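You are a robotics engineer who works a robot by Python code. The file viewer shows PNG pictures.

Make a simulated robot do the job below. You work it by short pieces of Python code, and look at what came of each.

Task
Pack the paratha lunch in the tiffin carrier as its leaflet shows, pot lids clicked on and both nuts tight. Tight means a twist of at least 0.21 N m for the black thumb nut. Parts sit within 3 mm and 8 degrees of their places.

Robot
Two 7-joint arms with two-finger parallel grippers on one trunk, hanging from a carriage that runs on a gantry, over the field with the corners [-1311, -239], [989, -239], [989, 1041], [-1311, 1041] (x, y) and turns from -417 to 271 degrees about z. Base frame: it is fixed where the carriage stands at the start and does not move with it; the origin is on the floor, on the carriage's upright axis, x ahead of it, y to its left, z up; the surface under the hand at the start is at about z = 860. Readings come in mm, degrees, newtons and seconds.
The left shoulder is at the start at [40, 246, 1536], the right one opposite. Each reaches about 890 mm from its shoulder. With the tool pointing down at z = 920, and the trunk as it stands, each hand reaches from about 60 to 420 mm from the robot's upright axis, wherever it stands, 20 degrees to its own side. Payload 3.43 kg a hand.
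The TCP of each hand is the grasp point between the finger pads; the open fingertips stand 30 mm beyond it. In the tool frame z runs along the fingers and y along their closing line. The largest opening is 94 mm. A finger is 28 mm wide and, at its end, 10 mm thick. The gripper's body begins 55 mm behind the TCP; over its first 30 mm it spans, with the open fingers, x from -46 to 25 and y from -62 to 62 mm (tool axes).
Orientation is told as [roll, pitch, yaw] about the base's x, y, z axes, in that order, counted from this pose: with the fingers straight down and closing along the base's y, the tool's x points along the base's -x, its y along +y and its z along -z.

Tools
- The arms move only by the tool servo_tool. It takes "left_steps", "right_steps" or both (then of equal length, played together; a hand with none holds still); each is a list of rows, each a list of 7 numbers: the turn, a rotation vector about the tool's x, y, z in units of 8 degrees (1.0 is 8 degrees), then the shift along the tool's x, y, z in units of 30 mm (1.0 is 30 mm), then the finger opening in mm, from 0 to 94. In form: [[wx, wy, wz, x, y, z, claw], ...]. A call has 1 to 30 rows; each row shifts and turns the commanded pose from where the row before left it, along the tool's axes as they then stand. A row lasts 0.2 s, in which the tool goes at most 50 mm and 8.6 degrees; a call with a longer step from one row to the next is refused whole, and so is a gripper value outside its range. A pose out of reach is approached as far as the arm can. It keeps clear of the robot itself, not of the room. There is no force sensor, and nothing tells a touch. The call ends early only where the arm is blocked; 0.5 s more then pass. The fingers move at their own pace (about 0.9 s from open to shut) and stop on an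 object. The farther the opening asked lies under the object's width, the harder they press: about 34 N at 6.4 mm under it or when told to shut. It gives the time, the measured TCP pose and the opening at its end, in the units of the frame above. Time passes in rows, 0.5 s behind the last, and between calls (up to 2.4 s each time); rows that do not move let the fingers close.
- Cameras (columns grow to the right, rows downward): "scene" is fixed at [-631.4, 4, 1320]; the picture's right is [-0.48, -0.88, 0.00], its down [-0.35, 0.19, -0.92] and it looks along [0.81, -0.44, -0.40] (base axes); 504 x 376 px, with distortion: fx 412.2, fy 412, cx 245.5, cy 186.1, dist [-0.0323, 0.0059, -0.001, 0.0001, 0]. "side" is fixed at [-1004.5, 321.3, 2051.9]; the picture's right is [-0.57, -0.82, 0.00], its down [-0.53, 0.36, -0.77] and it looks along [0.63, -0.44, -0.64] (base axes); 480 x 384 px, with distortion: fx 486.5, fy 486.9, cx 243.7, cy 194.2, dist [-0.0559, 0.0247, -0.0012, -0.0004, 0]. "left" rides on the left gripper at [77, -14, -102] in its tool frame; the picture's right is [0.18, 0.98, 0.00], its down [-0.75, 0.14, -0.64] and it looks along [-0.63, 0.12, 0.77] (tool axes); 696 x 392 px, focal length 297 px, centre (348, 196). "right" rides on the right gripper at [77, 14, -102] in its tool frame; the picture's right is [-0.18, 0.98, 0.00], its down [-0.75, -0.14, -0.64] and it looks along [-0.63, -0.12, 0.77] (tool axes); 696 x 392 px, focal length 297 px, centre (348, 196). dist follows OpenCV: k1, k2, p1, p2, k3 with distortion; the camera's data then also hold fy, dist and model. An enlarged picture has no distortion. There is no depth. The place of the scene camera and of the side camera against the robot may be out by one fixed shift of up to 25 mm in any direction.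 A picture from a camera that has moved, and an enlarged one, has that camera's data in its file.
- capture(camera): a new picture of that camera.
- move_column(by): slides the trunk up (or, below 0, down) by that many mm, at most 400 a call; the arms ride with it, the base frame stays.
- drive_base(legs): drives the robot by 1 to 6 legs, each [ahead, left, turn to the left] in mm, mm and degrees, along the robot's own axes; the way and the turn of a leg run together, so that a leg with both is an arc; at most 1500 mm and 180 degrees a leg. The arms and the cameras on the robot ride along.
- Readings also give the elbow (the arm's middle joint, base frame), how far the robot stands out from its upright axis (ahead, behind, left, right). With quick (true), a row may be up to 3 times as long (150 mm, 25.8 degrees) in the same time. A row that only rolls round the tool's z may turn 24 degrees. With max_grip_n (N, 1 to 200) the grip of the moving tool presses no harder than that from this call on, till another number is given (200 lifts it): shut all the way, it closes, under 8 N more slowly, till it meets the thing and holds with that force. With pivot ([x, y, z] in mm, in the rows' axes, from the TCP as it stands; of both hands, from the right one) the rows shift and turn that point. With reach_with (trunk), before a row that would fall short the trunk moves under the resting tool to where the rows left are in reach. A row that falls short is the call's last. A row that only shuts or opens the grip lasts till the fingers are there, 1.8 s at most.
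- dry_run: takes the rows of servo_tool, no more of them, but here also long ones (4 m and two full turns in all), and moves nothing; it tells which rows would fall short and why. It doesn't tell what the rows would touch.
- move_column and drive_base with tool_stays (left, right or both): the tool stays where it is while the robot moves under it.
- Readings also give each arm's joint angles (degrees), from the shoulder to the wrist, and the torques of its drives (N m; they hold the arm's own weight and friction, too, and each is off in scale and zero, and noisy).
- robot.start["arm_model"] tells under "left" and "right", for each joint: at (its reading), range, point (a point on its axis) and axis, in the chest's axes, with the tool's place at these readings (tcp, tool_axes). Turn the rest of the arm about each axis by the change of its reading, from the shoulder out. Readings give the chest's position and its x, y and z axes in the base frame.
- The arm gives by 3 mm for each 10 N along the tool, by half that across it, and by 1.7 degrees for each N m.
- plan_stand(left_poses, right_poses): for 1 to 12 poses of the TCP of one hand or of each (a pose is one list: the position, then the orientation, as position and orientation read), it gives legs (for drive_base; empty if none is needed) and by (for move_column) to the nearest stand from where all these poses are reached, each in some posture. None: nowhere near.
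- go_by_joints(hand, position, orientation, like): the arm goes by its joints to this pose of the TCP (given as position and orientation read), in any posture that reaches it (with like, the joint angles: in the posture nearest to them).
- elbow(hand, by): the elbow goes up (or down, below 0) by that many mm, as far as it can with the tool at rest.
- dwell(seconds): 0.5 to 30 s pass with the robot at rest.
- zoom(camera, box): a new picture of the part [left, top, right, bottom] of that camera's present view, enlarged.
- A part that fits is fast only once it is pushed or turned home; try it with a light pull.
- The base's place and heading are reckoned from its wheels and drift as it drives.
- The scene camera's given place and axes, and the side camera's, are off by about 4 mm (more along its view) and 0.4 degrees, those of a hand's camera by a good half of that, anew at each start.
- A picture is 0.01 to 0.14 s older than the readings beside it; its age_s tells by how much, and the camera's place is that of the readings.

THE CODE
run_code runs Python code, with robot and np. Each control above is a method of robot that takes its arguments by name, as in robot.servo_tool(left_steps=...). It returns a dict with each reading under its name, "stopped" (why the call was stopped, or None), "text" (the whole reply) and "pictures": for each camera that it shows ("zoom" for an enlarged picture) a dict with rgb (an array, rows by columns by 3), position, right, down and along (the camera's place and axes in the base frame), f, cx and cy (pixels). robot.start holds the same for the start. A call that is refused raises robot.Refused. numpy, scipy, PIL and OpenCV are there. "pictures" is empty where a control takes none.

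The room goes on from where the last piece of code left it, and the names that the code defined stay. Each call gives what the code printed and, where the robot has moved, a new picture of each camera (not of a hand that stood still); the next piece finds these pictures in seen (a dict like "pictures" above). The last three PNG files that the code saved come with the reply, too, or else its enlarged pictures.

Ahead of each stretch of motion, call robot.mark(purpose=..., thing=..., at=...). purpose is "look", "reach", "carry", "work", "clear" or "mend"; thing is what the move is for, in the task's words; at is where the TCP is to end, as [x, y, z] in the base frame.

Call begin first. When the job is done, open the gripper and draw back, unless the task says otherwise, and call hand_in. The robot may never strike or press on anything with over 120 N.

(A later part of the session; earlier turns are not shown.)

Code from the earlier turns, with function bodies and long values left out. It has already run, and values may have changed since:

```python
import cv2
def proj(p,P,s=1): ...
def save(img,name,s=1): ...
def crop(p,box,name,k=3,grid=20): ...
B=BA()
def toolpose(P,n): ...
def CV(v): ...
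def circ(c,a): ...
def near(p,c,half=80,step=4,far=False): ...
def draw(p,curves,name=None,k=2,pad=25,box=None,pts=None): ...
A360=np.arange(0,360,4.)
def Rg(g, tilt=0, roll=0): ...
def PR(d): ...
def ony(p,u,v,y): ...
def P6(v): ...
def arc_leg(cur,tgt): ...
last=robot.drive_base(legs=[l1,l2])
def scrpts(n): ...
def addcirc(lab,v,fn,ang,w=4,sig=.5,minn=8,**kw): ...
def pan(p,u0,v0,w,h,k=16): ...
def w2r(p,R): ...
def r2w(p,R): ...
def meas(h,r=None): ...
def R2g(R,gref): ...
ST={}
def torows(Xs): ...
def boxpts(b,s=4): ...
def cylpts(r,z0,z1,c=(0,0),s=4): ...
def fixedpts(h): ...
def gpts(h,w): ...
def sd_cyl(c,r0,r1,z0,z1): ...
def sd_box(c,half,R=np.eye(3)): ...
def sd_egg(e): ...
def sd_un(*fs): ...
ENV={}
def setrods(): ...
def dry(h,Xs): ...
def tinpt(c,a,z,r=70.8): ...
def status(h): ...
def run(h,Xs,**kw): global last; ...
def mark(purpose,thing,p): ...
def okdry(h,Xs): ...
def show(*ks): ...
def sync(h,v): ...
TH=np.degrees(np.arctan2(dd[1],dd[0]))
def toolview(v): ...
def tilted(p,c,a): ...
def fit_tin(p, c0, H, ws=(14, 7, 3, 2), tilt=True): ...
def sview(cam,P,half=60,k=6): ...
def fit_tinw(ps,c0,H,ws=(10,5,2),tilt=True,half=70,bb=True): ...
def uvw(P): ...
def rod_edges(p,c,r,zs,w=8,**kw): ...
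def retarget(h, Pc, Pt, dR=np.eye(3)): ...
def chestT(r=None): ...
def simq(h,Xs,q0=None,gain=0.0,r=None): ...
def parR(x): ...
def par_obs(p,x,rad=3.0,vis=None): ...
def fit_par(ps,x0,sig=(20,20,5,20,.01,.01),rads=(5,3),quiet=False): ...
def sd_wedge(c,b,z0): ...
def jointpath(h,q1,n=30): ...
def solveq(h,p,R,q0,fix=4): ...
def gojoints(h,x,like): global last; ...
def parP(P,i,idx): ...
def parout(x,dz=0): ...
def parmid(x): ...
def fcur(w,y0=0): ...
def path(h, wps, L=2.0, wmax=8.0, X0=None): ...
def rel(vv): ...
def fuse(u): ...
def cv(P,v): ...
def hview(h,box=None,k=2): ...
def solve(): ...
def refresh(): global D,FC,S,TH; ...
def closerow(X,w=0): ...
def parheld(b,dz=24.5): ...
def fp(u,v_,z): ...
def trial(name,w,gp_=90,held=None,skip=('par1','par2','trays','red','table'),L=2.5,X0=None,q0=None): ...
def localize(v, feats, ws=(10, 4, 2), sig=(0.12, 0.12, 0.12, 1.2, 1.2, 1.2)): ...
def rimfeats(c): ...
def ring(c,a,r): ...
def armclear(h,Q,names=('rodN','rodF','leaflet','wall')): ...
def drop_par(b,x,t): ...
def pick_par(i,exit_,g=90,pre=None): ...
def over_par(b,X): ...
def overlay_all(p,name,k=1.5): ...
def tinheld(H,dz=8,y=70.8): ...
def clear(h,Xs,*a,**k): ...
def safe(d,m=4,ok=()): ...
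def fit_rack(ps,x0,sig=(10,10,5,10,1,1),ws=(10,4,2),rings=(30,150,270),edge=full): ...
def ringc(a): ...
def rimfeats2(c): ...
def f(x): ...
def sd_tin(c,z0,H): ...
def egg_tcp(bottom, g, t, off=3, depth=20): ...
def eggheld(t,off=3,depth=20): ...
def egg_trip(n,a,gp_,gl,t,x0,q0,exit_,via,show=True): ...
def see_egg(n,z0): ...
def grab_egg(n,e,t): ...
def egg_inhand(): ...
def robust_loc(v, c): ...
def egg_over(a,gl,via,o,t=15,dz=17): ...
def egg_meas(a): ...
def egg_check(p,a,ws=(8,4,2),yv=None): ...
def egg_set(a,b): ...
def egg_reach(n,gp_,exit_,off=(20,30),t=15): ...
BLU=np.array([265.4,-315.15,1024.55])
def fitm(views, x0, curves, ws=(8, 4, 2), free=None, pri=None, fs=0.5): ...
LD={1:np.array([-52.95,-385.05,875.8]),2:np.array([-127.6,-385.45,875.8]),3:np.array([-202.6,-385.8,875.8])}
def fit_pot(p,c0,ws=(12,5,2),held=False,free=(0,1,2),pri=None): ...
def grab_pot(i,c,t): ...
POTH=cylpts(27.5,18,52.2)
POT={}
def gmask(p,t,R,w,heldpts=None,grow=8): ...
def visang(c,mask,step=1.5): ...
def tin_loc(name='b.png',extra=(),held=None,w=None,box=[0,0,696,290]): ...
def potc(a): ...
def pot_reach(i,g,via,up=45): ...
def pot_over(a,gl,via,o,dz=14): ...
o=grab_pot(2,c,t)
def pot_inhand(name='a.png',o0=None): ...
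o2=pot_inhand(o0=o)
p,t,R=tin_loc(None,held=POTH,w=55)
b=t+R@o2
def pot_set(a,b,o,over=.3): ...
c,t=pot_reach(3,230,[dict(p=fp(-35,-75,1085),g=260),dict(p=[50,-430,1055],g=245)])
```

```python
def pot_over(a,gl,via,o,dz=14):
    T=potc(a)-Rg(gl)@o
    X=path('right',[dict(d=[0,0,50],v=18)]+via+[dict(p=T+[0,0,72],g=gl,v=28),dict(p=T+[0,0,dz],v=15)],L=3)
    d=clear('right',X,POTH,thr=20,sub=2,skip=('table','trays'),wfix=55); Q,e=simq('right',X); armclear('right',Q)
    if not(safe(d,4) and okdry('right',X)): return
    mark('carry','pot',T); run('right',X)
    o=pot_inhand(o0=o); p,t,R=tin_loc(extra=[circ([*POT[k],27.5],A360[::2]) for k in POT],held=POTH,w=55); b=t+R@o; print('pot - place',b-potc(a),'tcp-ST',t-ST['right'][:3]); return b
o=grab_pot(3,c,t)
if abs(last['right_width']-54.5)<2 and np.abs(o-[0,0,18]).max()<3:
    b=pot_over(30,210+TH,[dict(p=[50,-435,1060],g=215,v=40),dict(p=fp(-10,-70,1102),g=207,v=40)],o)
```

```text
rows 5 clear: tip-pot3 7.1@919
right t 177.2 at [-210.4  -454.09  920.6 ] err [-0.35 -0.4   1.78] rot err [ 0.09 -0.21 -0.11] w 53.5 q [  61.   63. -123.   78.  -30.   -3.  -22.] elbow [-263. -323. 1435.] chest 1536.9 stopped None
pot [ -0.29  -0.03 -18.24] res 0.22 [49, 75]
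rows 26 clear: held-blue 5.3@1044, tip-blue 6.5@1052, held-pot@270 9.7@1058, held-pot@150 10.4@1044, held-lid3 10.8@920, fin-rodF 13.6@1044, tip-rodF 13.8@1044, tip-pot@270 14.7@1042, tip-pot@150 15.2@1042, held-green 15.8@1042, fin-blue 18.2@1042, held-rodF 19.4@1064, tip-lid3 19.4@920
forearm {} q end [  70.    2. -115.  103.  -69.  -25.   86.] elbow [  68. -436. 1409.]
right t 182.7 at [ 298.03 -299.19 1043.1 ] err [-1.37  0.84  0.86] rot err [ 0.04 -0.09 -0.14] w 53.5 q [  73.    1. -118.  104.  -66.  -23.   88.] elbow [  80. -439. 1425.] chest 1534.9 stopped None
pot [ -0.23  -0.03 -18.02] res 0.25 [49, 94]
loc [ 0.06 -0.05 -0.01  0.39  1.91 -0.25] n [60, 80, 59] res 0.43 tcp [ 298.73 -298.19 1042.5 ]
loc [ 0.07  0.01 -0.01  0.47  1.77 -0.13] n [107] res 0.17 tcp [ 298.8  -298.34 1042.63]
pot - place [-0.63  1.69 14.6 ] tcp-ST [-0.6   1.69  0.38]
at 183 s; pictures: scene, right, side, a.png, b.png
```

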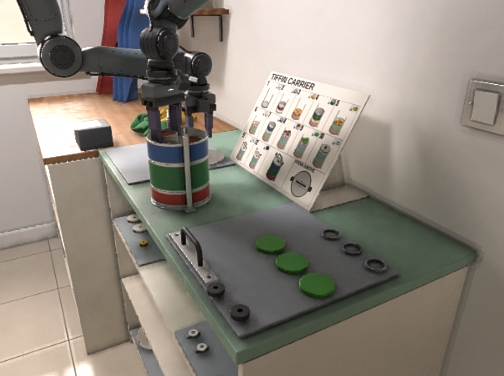

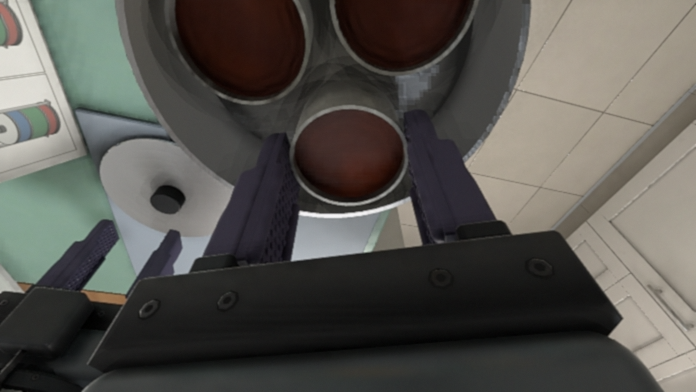

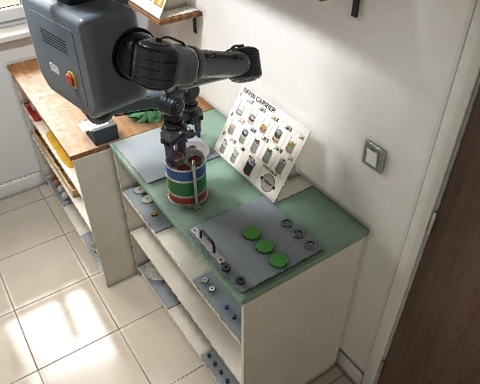

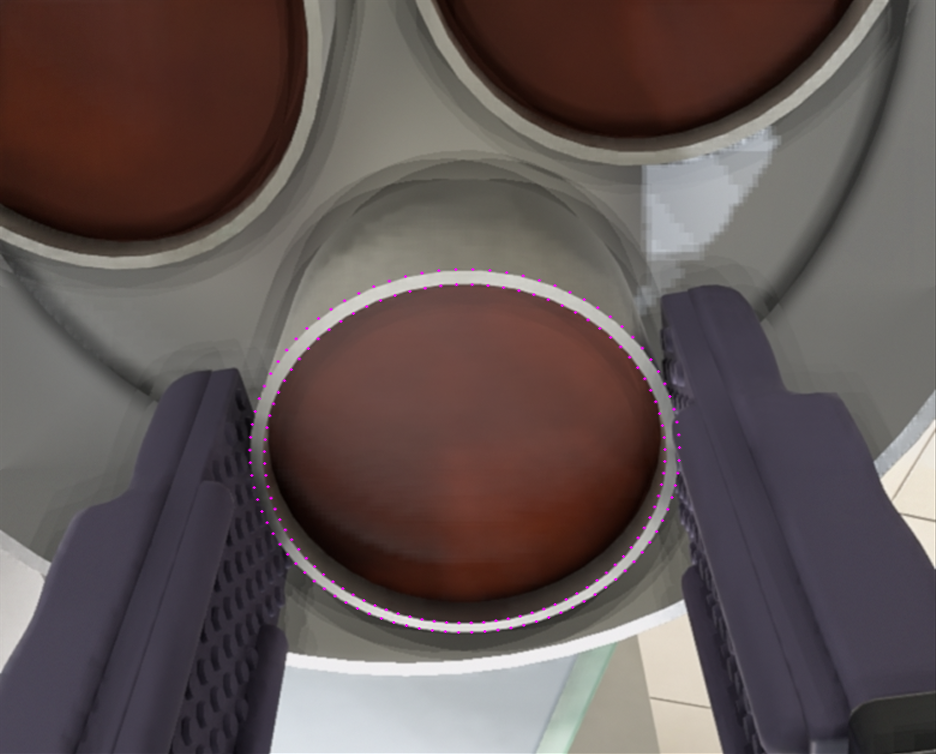

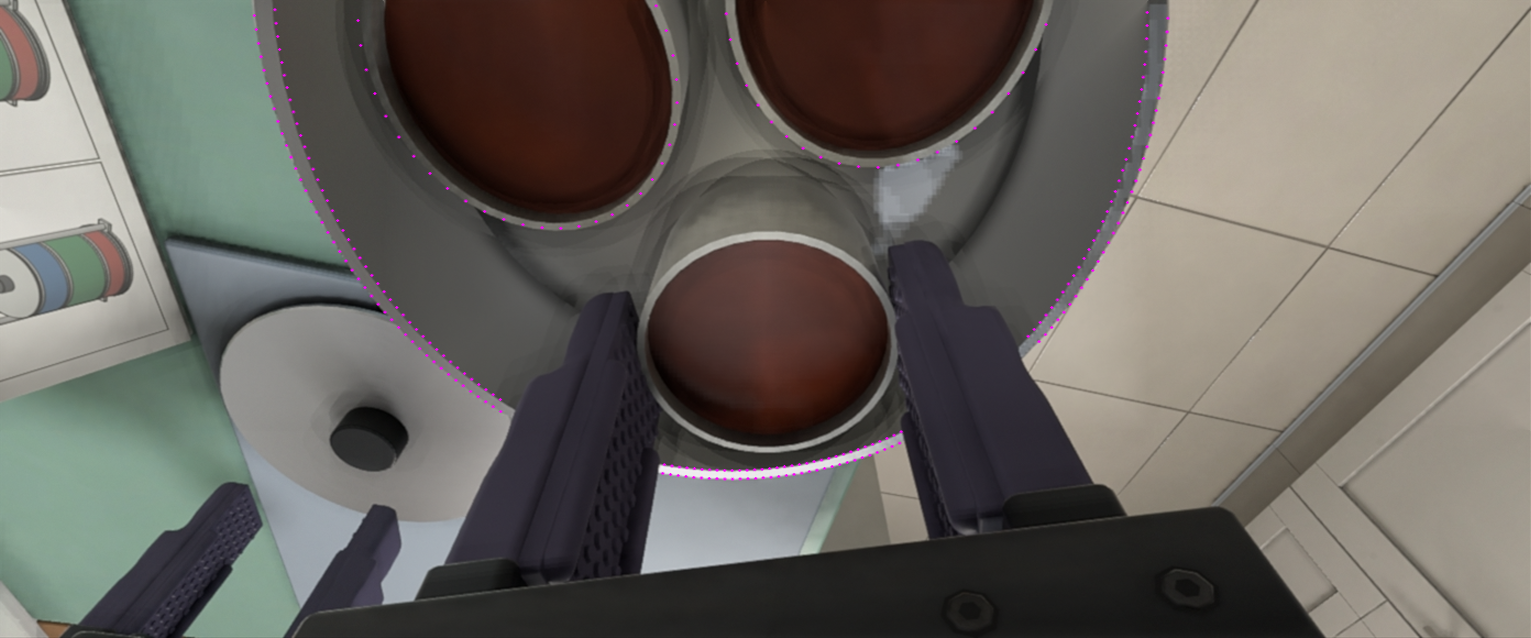

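```python
pot_set(30,b,o)
```

```text
right t 184.2 at [ 299.73 -301.79 1028.3 ] err [-0.3  -0.07  0.96] rot err [-0.01 -0.22 -0.14] w 61.7 q [  72.    0. -119.  101.  -64.  -23.   86.] elbow [  77. -437. 1413.] chest 1534.9 stopped None
loc [ 0.02 -0.03 -0.01 -0.95  0.87  0.17] n [49, 81, 68] res 0.39 tcp [ 299.9  -300.47 1028.3 ]
loc [ 0.03  0.05 -0.01 -0.81  0.74  0.27] n [109] res 0.18 tcp [ 300.04 -300.59 1028.4 ]
pot [ 300.52 -300.7  1010.18] res 0.02 [48, 94]
pot 30 off [ 0.87 -0.81  0.18] in tool [-0.33 -0.27 18.23]
at 184 s; pictures: scene, right, side, b.png
```

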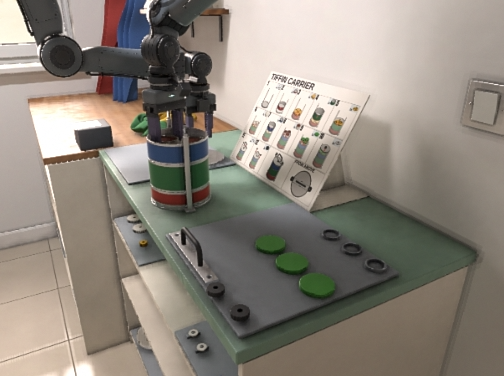

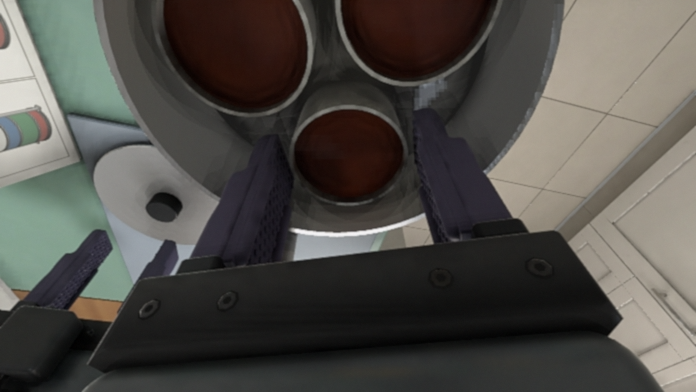

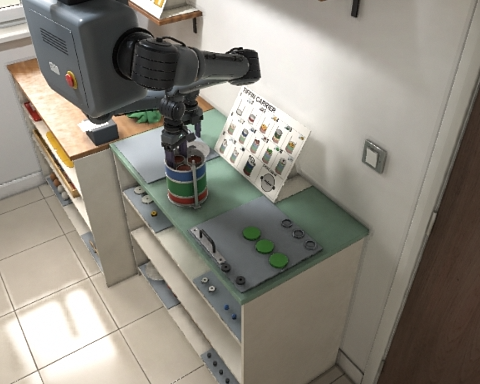

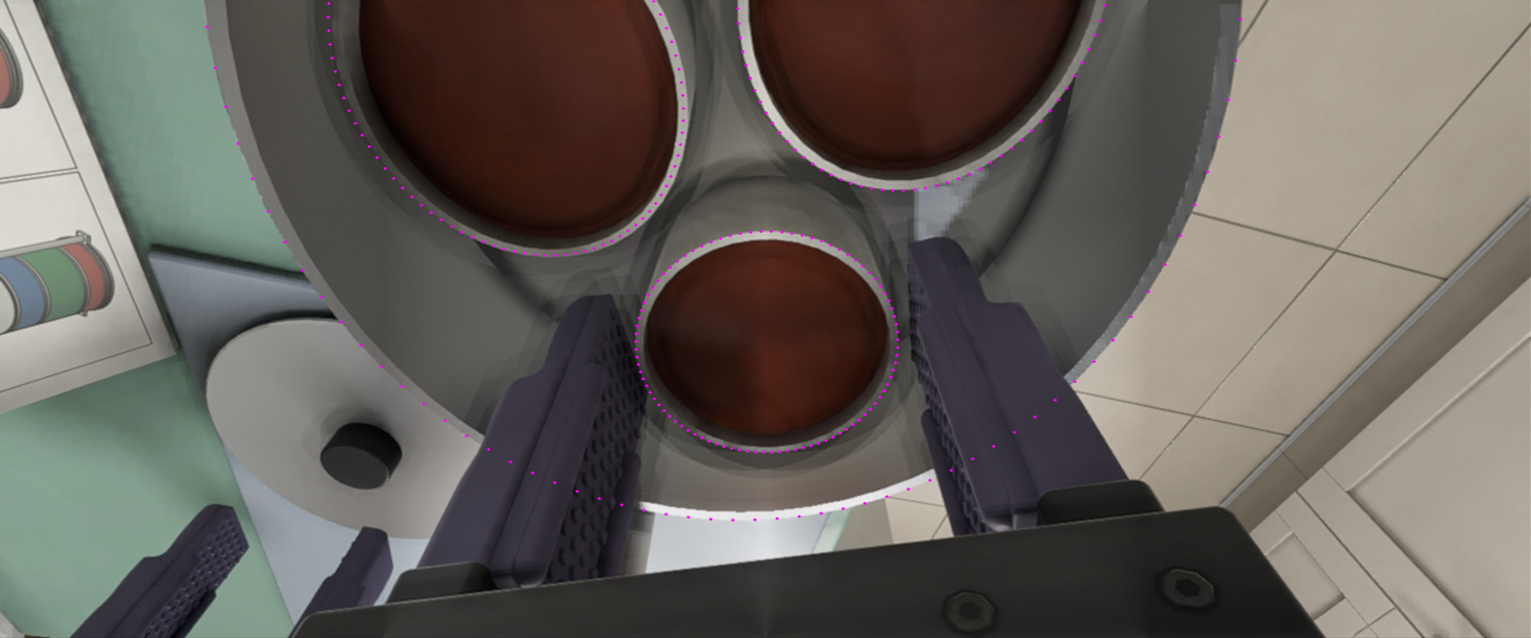

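```python
def fit_lid(p,c0,ws=(12,5,2),half=80,free=(0,1,2),pri=None):
    cs=[(lambda x:[*x[:3],LIDG[0]],lambda p,c:near(p,c,half,2,far=True),dict(mode='chroma',minq=5),1),(lambda x:[x[0],x[1],x[2]-LIDG[2],LIDG[1]],lambda p,c:near(p,c,min(half+10,80),2),dict(mode='chroma',minq=5),1)]
    x,r,n,ob=fitm([p],c0,cs,ws=ws,free=free,pri=pri); print('lid',x,'res',r,n); return x
LIDG=[29.2,30.0,8.3]
def lidcurves(c): return [circ([*c[:3],LIDG[0]],A360),circ([c[0],c[1],c[2]-LIDG[2],LIDG[1]],A360)]
def lid_reach(i,g,via,up=56):
    w=[dict(d=[0,0,up],v=20)]+via+[dict(p=LD[i]+[25,-5,105],g=g),dict(p=LD[i]+[0,0,56],v=25)]
    X=path('right',w,L=2.5); X[7:,6]=76
    d=clear('right',X,thr=15,sub=2); Q,e=simq('right',X); armclear('right',Q)
    if not(safe(d,2) and okdry('right',X)): return
    mark('reach','green pot lid',LD[i]+[0,0,22]); run('right',X)
    v=hview('right',[220,0,480,200],4); p=CV(v); t,R=toolpose(B.p,v['pose']); c=fit_lid(p,LD[i],ws=(22,8,3)); print('off',c-LD[i],'tcp',t-ST['right'][:3])
    H_,W_=p['rgb'].shape[:2]; draw(p,lidcurves(c),'b.png',k=1.2,box=[0,0,W_,H_]); lid_reach.v=v; return c,t
c,t=lid_reach(1,204,[dict(p=fp(-10,-65,1090)),dict(p=[110,-410,1065])])
Pq=np.vstack([circ([*BLU,75],A360),circ([*BLU[:2],990,75],A360),[[*BLU[:2],1060]]]); sv=sview('scene',Pq); dv=sview('side',Pq)
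xb=fit_tinw([CV(sv),CV(dv)],BLU,54.3,ws=(4,3,2))
for v_,n in((sv,'a.png'),(dv,'c.png')):
    q=CV(v_); H_,W_=q['rgb'].shape[:2]; draw(q,[circ([*POT[k],27.5],A360[::2]) for k in POT]+[circ([*BLU,73],A360)],n,k=1.6,box=[0,0,W_,H_])
SV0,DV0=sv,dv
```

```text
rows 17 clear: tip-pot@30 3.3@1030, tip-blue 3.5@1030, fin-blue 5.4@1030, tip-rodF 13.5@1030, fin-rodF 13.5@1030, tip-pot@270 14.5@1032
forearm {} q end [  63.   56. -127.  101.  -33.  -24.   23.] elbow [-232. -353. 1424.]
right t 188.0 at [ -52.59 -386.82  932.2 ] err [ 0.36 -1.77  0.4 ] rot err [-0.01 -0.22 -0.11] w 75.5 q [  61.   56. -123.  100.  -34.  -24.   22.] elbow [-235. -346. 1421.] chest 1538.7 stopped None
lid [ -53.58 -385.27  876.38] res 0.25 [79, 74]
off [-0.63 -0.22  0.58] tcp [-0.03 -0.72 -0.16]
tin [ 265.3  -315.15 1024.68    0.04    0.08] n [66, 66, 45, 66, 66, 48] res 0.07
at 188 s; pictures: scene, right, side, b.png, a.png, c.png
```

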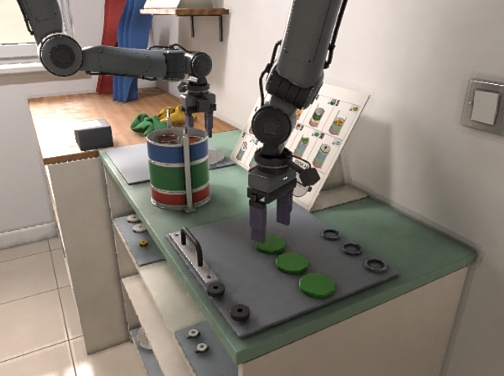

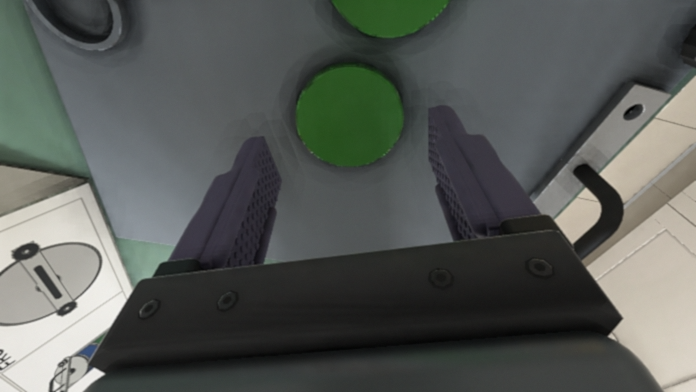

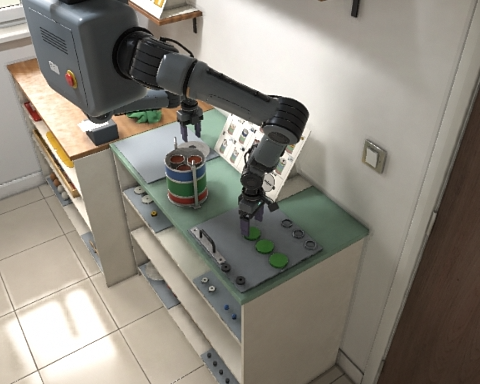

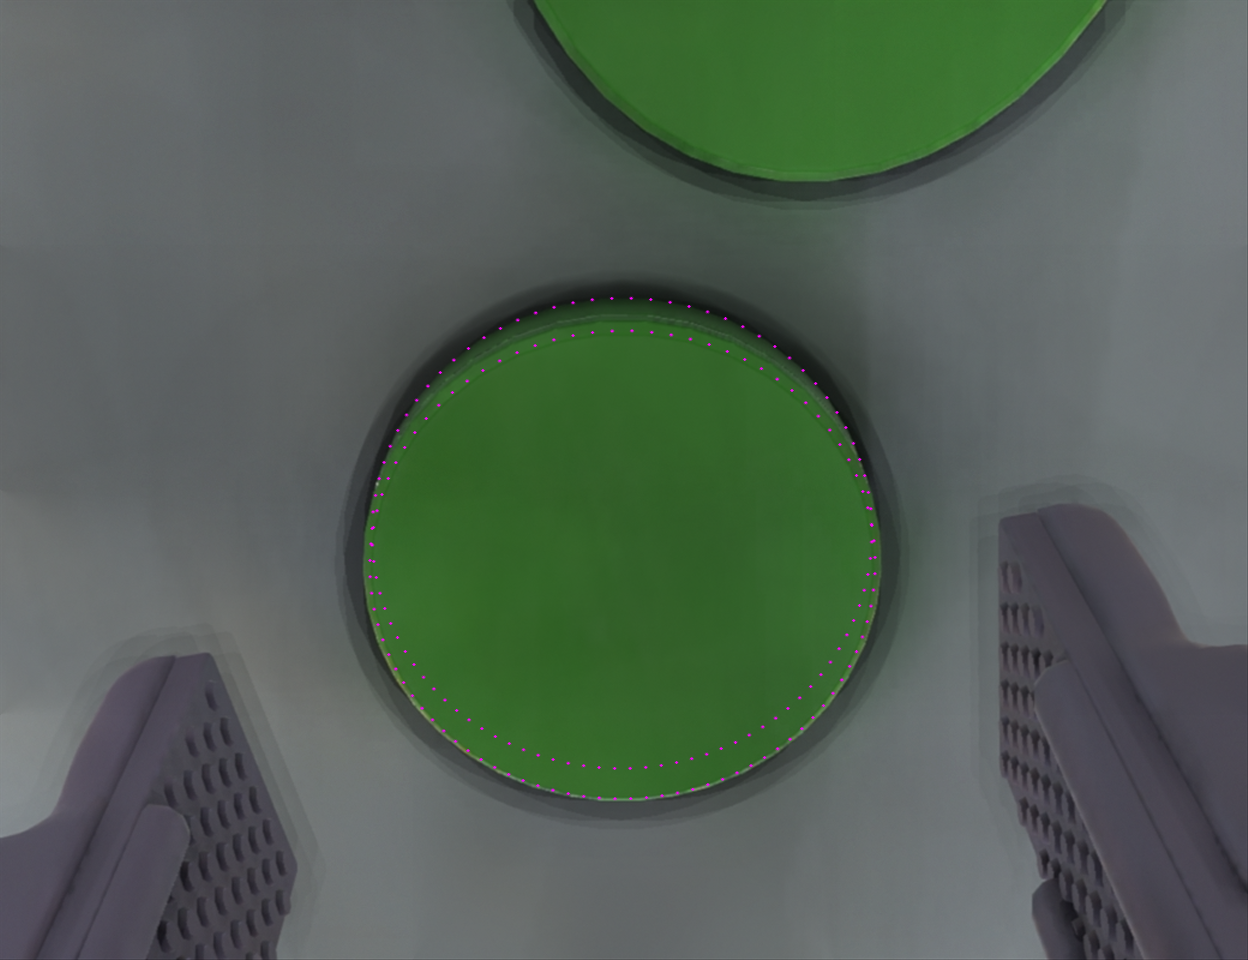

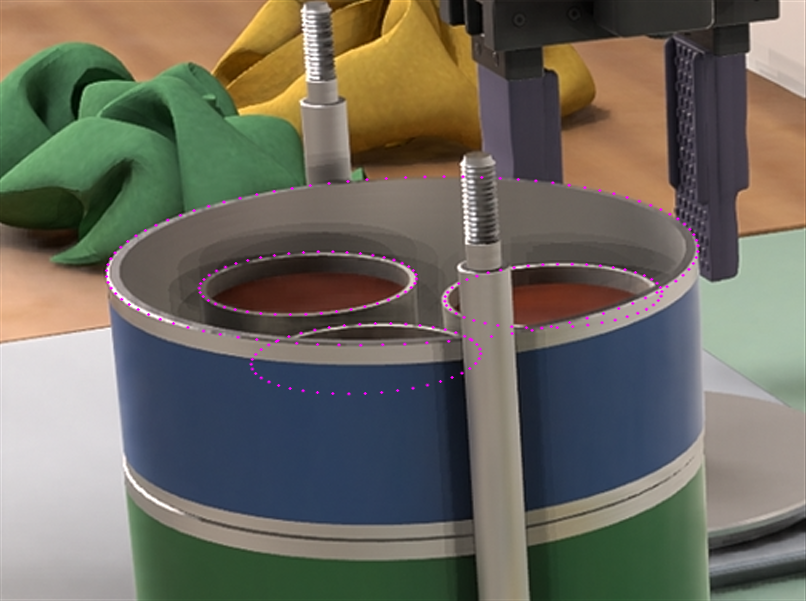

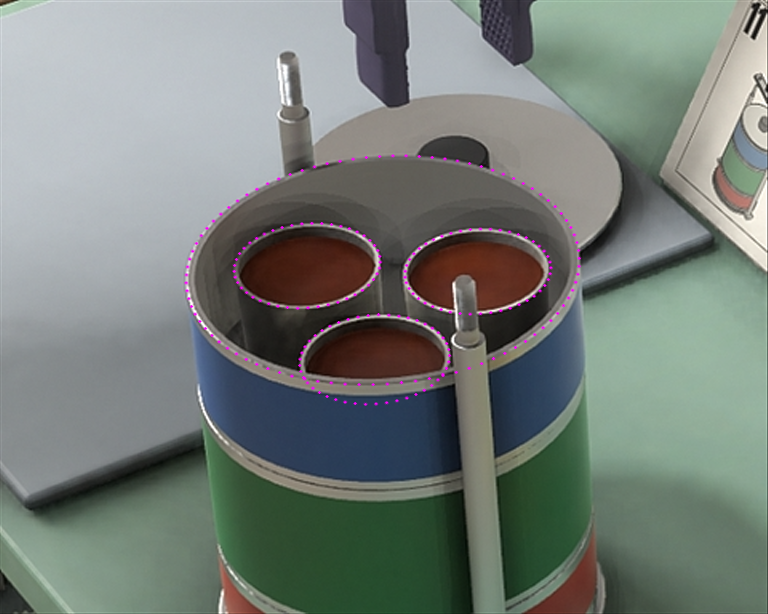

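```python
p=CV(lid_reach.v)
cs=[(lambda x:[x[0],x[1],x[2]-x[3],29.93],lambda p,c:near(p,c,98,2,far=True),dict(mode='chroma',minq=5),1),(lambda x:[x[0],x[1],x[2]-x[4],29.93],lambda p,c:near(p,c,60,2),dict(mode='chroma',minq=5),1),(lambda x:[*x[:3],x[5]],lambda p,c:near(p,c,90,2),dict(minq=.7),.5)]
x,r,n,ob=fitm([p],[*c,.9,8.3,29.2],cs,ws=(3,2,2),pri=np.array([9,9,9,.3,3,1])); print(x,r,n,'tcp',t)
cs2=[(lambda x:[x[0],x[1],x[2]-.9,29.93],lambda p,c:near(p,c,98,2,far=True),dict(mode='chroma',minq=5),1),(lambda x:[x[0],x[1],x[2]-x[3],29.93],lambda p,c:near(p,c,60,2),dict(mode='chroma',minq=5),1)]
x2,r,n,ob=fitm([p],[*c,8.3],cs2,ws=(4,2,2)); print(x2,r,n)
# the hand's own height, from the fixed cameras' view of the finger tips
Pq=np.array([t+[0,45,-65],t+[0,-45,-65],t+[45,0,0],t+[-45,0,0]]); s2=sview('scene',Pq); q=CV(s2); H_,W_=q['rgb'].shape[:2]
R=toolpose(B.p,lid_reach.v['pose'])[1]; tipc=np.array([[sx*14,sy*(38+k),30] for sx in(-1,1) for sy in(-1,1) for k in(0,10)])@R.T+t-(x2[:3]-LD[1])
draw(q,[tipc,circ([LD[1][0],LD[1][1],866.7,29.93],A360),circ([LD[1][0],LD[1][1],875.8-.9,29.93],A360)],'a.png',k=2,box=[0,0,W_,H_])
```

```text
[ -53.78 -385.36  877.04    1.56    8.35   28.95] 0.25 [87, 61, 51] tcp [ -52.98 -385.77  931.64]
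[ -53.8  -385.36  876.4     7.65] 0.27 [87, 61]
at 188 s; pictures: a.png
```

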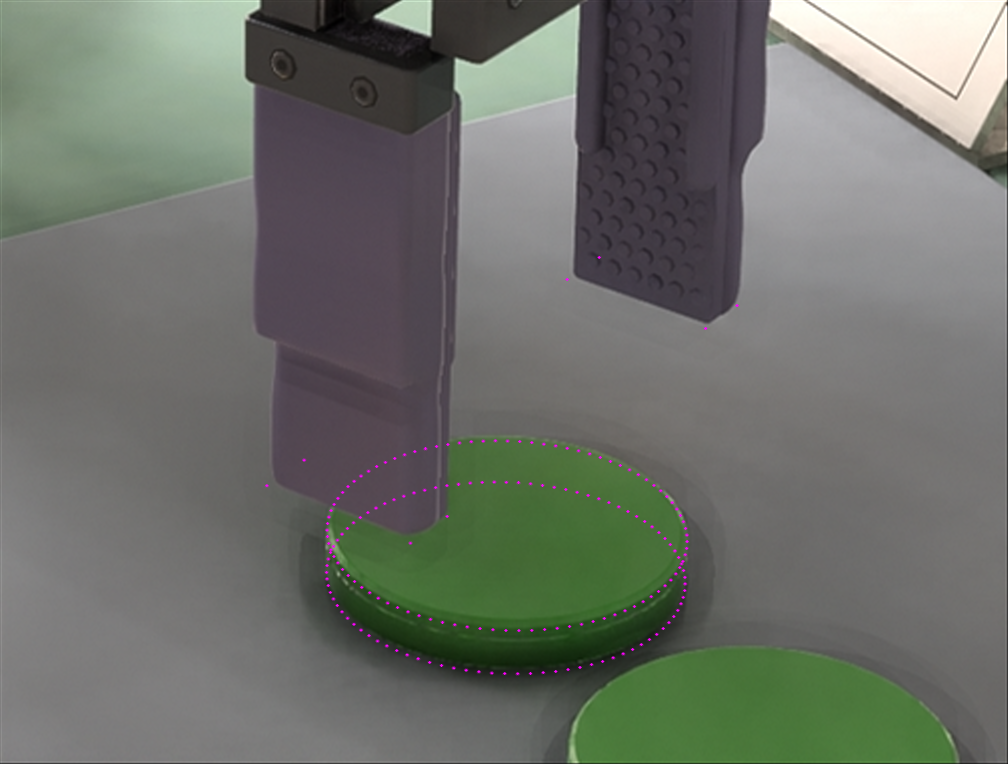

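```python
def lid_cs(half=98,kw=dict(mode='chroma',minq=5)):
    return [(lambda x:[x[0],x[1],x[2]-1.3,29.93],lambda p,c:near(p,c,half,2,far=True),kw,1),(lambda x:[x[0],x[1],x[2]-8.05,29.93],lambda p,c:near(p,c,60,2),kw,1)]
def fit_lid(p,c0,ws=(12,5,2),half=98,free=(0,1,2),pri=None):
    x,r,n,ob=fitm([p],c0,lid_cs(half),ws=ws,free=free,pri=pri); print('lid',x,'res',r,n); return x
def lidcurves(c): return [circ([c[0],c[1],c[2]-1.3,29.93],A360),circ([c[0],c[1],c[2]-8.05,29.93],A360)]
def lid_inhand(name='a.png',o0=None):
    v=hview('right',[220,30,480,240],3); q=toolview(v)
    o=fit_lid(q,np.array([0,0,-22.3]) if o0 is None else o0*[1,-1,-1],half=70,ws=(12,5,2) if o0 is None else (5,2)); H_,W_=q['rgb'].shape[:2]
    if name: draw(q,lidcurves(o),name,k=1.2,box=[0,0,W_,H_])
    return o*[1,-1,-1]
def grab_lid(i,c,t):
    x=ST['right']; x[:3]+=.5*(t-(c-LD[i])-x[:3]); gp=x[:3]+(c+[0,0,22.3]-t)
    X=path('right',[dict(p=gp+[0,0,6],v=16),dict(p=gp,v=6)],L=1.5); clear('right',X,thr=12)
    mark('reach','green pot lid',gp); run('right',closerow(X),max_grip_n=30); del ENV['lid%d'%i]
    return lid_inhand()
c=fit_lid(p,c,ws=(5,2)); print(c-t)
o=grab_lid(1,c,t); print(o)
```

```text
lid [ -53.8  -385.36  876.8 ] res 0.27 [89, 61]
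[ -0.82   0.41 -54.84]
rows 5 clear: tip-trays 1.9@899, tip-lid1 7.6@900, tip-table 9.7@899
right t 190.4 at [ -54.29 -388.12  898.6 ] err [-0.92 -3.27 -0.08] rot err [-0.14 -0.17 -0.11] w 58.9 q [  57.   53. -123.   94.  -30.  -22.   20.] elbow [-222. -347. 1401.] chest 1538.7 stopped None
lid [ -0.53  -0.04 -22.07] res 0.25 [69, 61]
[-0.53  0.04 22.07]
at 190 s; pictures: scene, right, side, a.png
```

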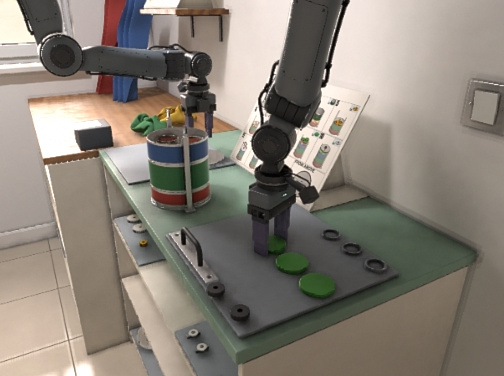

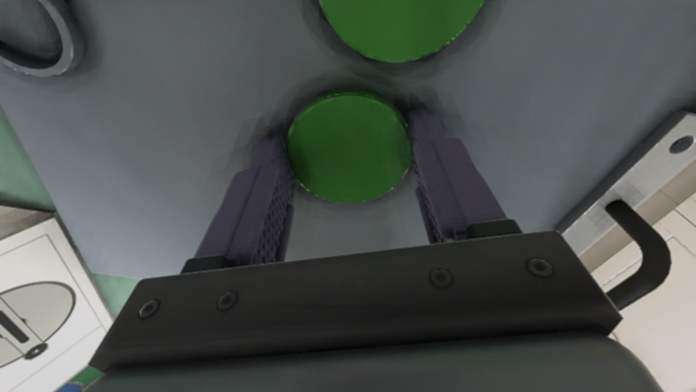

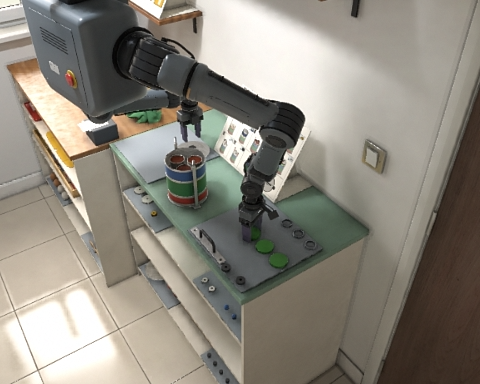

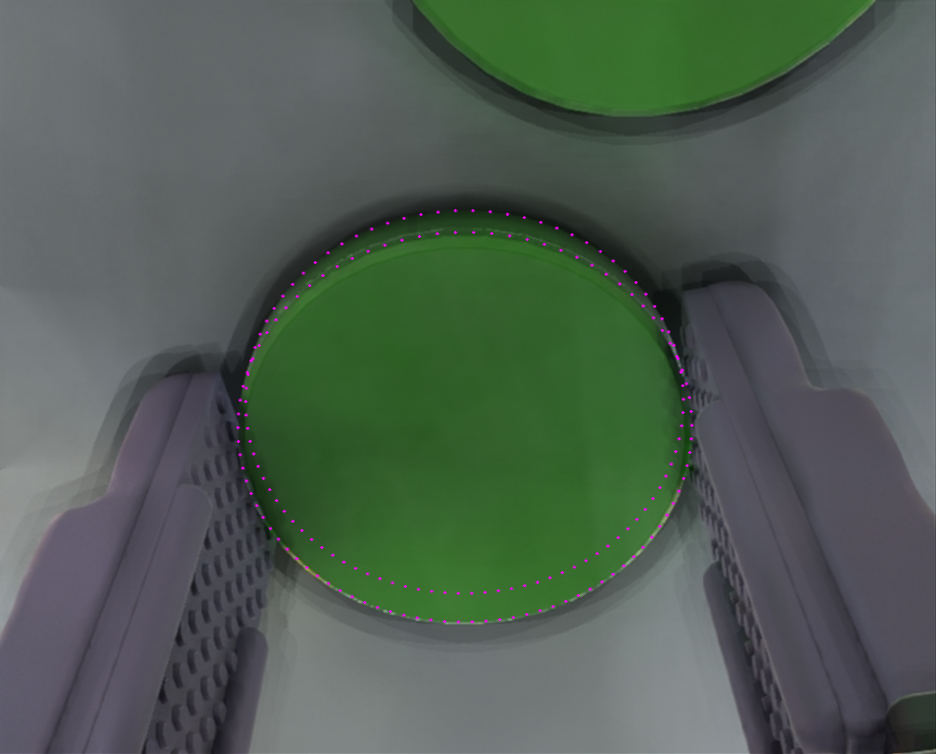

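```python
LIDH=cylpts(30,22,31.1)
def lid_meas(a,o,draw_=True):
    o=lid_inhand('a.png' if draw_ else None,o0=o); p,t,R=tin_loc('b.png' if draw_ else None,extra=[circ([*POT[k],27.5],A360[::2]) for k in POT],held=cylpts(30,20,34),w=60)
    b=t+R@o; print('lid top - pot rim',b-POT[a],'tcp-ST',t-ST['right'][:3],'tilt',R[:2,2]*57.3); return b,o,t
def lid_over(a,gl,via,o,bias=(0,0),gap=4):
    inw=(BLU[:2]-POT[a][:2])/37.5
    T=POT[a]+np.r_[.6*inw+bias,9.1+gap]-Rg(gl)@o
    X=path('right',[dict(d=[0,0,45],v=22)]+via+[dict(p=T+[0,0,42],g=gl,v=30),dict(p=T,v=12)],L=2.5)
    d=clear('right',X,LIDH,thr=15,sub=2,skip=('table','trays'),wfix=60); Q,e=simq('right',X); armclear('right',Q)
    if not(safe(d,1.5) and okdry('right',X)): return
    mark('carry','green pot lid',T); run('right',X)
    return lid_meas(a,o)
b,o,t=lid_over(30,210+TH,[dict(p=[100,-410,1060]),dict(p=fp(-10,-65,1090))],o,bias=(.3,-.8))
```

```text
rows 19 clear: held-blue 3.2@1055, tip-blue 4.1@1047, held-pot@30 4.2@1045, tip-pot@30 5.4@1045, held-pot@270 7.5@1045, held-pot@150 9.6@1045, tip-rodF 14.0@1066, fin-rodF 14.1@1045, held-lid2 14.3@901
forearm {} q end [  70.    3. -114.  102.  -70.  -25.   86.] elbow [  66. -435. 1408.]
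right t 194.6 at [ 299.93 -302.69 1044.9 ] err [ 0.14 -0.71 -0.45] rot err [-0.14 -0.17 -0.14] w 58.9 q [  72.    2. -116.  104.  -68.  -24.   87.] elbow [  68. -442. 1418.] chest 1535.5 stopped None
lid [ -0.51  -0.04 -21.42] res 0.25 [71, 56]
loc [ 0.09  0.   -0.01 -0.21  1.2   0.62] n [61, 80, 58] res 0.51 tcp [ 299.34 -301.28 1045.5 ]
loc [ 0.07  0.03 -0.01 -0.36  1.11  0.85] n [105] res 0.17 tcp [ 299.19 -301.37 1045.73]
lid top - pot rim [-0.8  -0.46 14.13] tcp-ST [-0.6   0.6   0.38] tilt [ 0.19 -0.05]
at 195 s; pictures: scene, right, side, a.png, b.png
```

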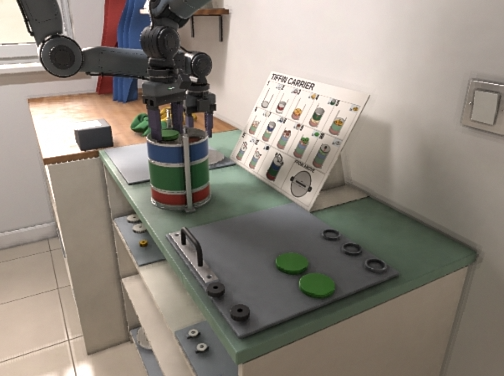

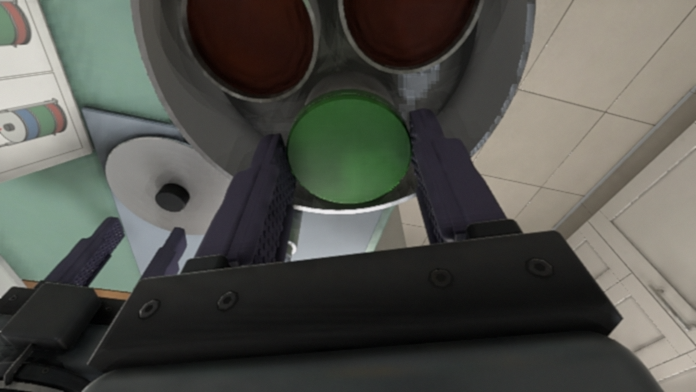

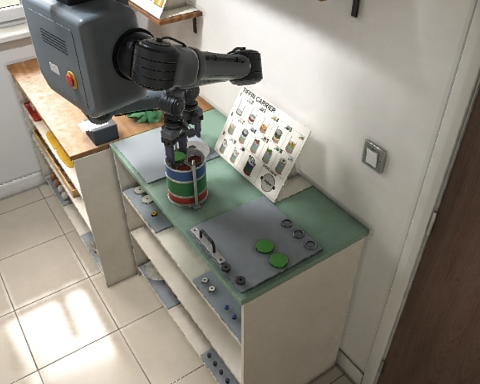

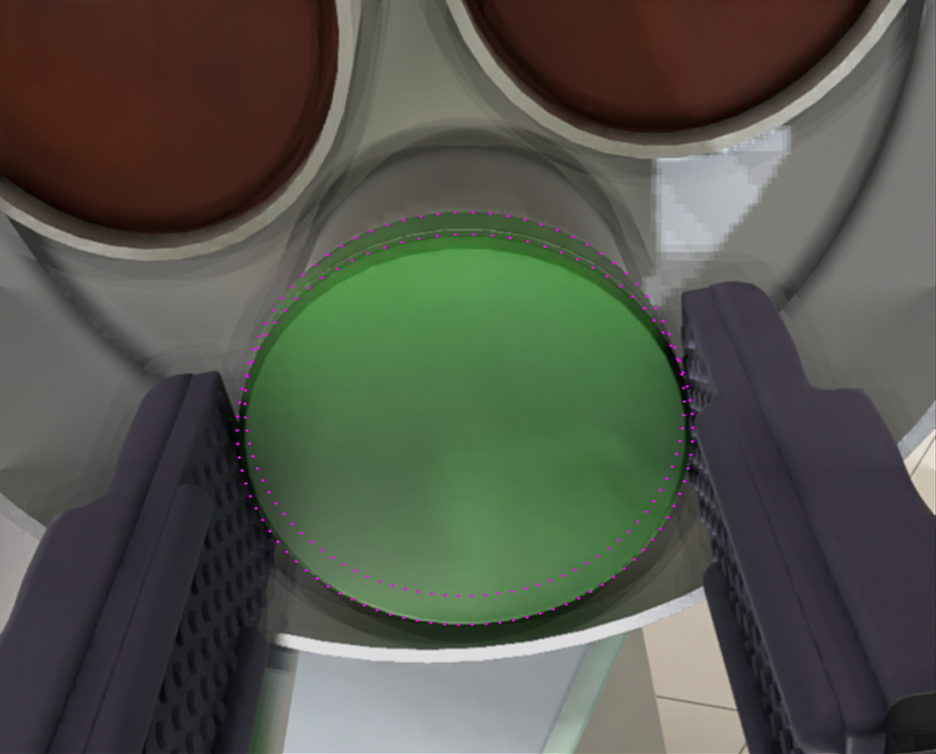

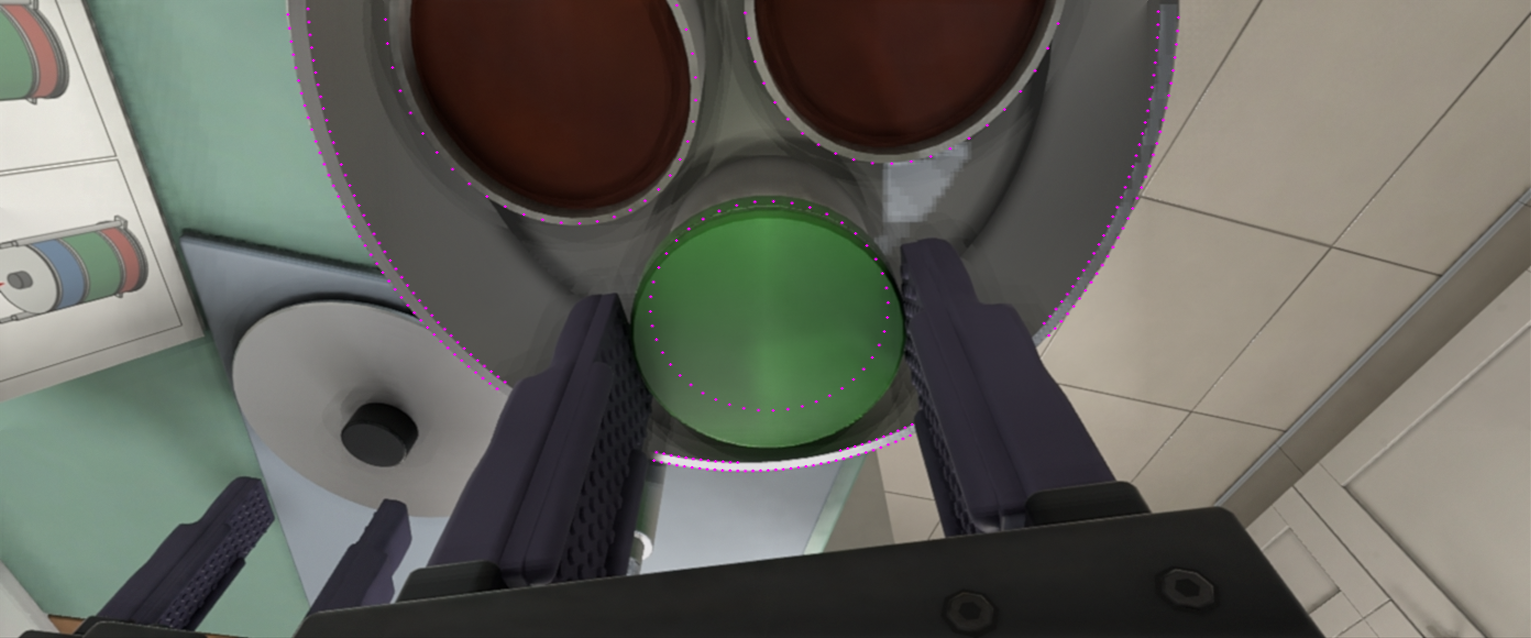

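```python
o=np.array([-.53,.04,22.07]); b=t+toolpose(B.p,tin_loc.v['pose'])[1]@o
def fixedviews(c,name='a.png',curves=(),r=45,k=3.2):
    P_=np.vstack([circ([*c[:2],c[2]+8,r],A360),circ([*c[:2],c[2]-25,r],A360)]); vs=[sview(cam,P_) for cam in('scene','side')]; ims=[]
    for v_ in vs:
        q=CV(v_); uv=proj(q,P_); H_,W_=q['rgb'].shape[:2]; cx,cy=uv.mean(0); hw=(uv[:,0].max()-uv[:,0].min())/2+4; hh=hw*.8
        box=[int(max(0,cx-hw)),int(max(0,cy-hh)),int(min(W_,cx+hw)),int(min(H_,cy+hh))]; kk=780/(box[2]-box[0])
        a_=crop(q,box,None,kk); b_=draw(q,list(curves) or [np.array([c[:3]])],None,k=kk,box=box); ims.append(cv2.resize(np.hstack([a_,b_]),(1560,int(a_.shape[0]*1560/(2*a_.shape[1])))))
    if name: save(np.vstack(ims),name)
    return vs
vs=fixedviews(b,curves=lidcurves(b)+[circ([*POT[30],27.5],A360)])
for k in POT:
    x,r,n,ob=fitm([CV(SV0),CV(DV0)],POT[k],[(lambda x:[*x[:3],27.5],lambda p,c:near(p,c,95,3,far=True),dict(sign=-1,minq=3),1),(lambda x:[*x[:3],25.68],lambda p,c:near(p,c,70,3),dict(mode='chroma',minq=5),1 if k!=150 else 0)],ws=(3,2)); print(k,x-POT[k],r,n)
```

```text
150 [ 0.05 -0.11 -0.04] 0.01 [37, 1, 64, 15]
270 [0.5  0.63 0.14] 0.12 [57, 10, 64, 41]
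30 [ 0.34 -0.05 -0.28] 0.02 [64, 47, 64, 47]
at 195 s; pictures: a.png
```

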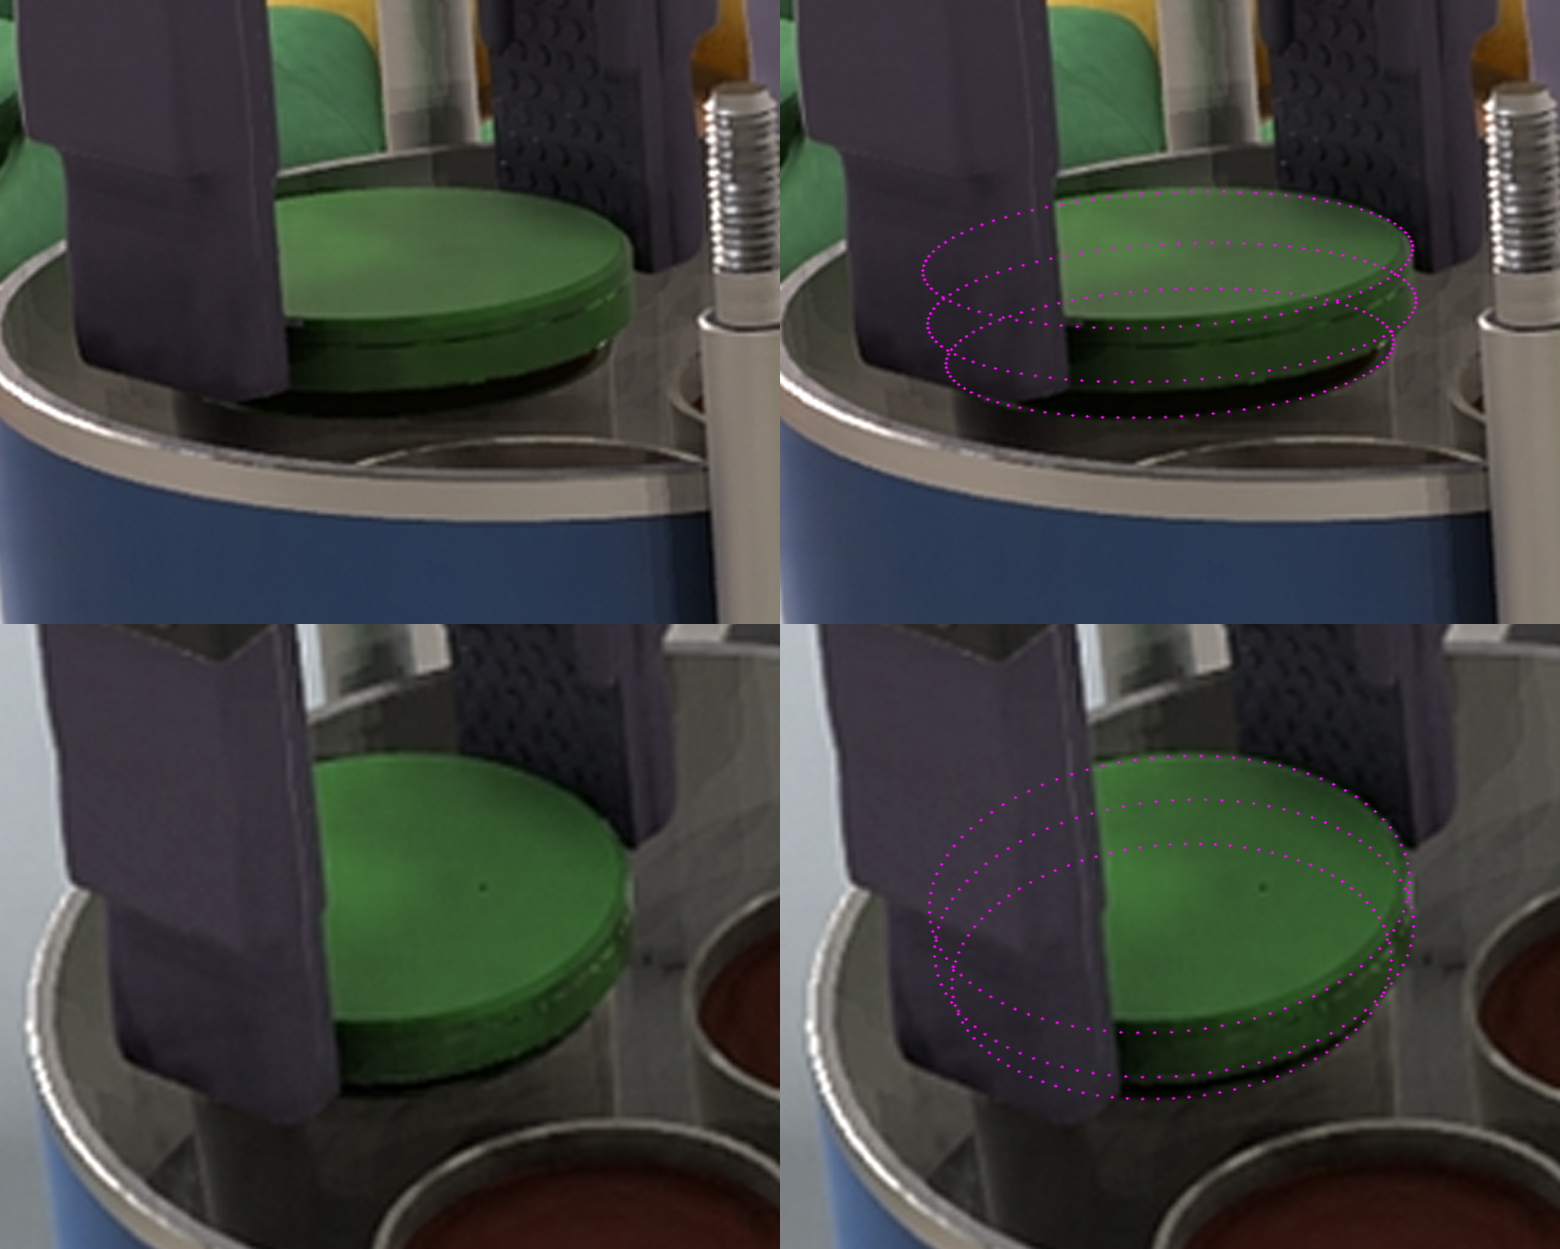

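```python
tq0=np.array(last['right_joint torques']); print(tq0)
d=POT[30]-b
X=path('right',[dict(d=[d[0]*.9,d[1]*.9,-2.5],v=3),dict(d=[0,0,-6],v=3)],L=1.2); print(np.round(X[:,:3]-X[0,:3],2))
mark('work','green pot lid',X[-1]); z0=t[2]; run('right',X)
b1,o1,t1=lid_meas(30,o); print('moved',t1-t); print(np.array(last['right_joint torques'])-tq0)
vs=fixedviews(b1,'c.png',curves=lidcurves(b1)+[circ([*POT[30],27.5],A360)])
```

```text
[15.1  -2.63  9.46  2.68 -0.03  0.03  0.09]
[[ 0.    0.    0.  ]
 [ 0.26  0.15 -0.91]
 [ 0.67  0.38 -3.06]
 [ 0.71  0.4  -5.32]
 [ 0.71  0.4  -7.54]
 [ 0.71  0.4  -8.5 ]]
right t 195.8 at [ 300.23 -300.69 1037.  ] err [-0.27  0.88  0.15] rot err [-0.09 -0.04 -0.14] w 58.9 q [  71.    2. -117.  102.  -67.  -24.   86.] elbow [  69. -438. 1411.] chest 1535.5 stopped None
lid [ -0.83   0.05 -22.39] res 0.25 [55, 51]
loc [ 0.1  -0.02 -0.    0.13  0.32  0.47] n [55, 84, 68] res 0.48 tcp [ 299.67 -300.51 1037.55]
loc [ 0.04  0.02 -0.    0.04  0.26  0.67] n [106] res 0.19 tcp [ 299.58 -300.57 1037.75]
lid top - pot rim [-0.12  0.4   5.18] tcp-ST [-0.92  1.    0.9 ] tilt [ 0.12 -0.05]
moved [ 0.39  0.81 -7.98]
[ 0.66  0.73 -0.12 -0.12  0.07 -0.03 -0.09]
at 196 s; pictures: scene, right, side, a.png, b.png, c.png
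```

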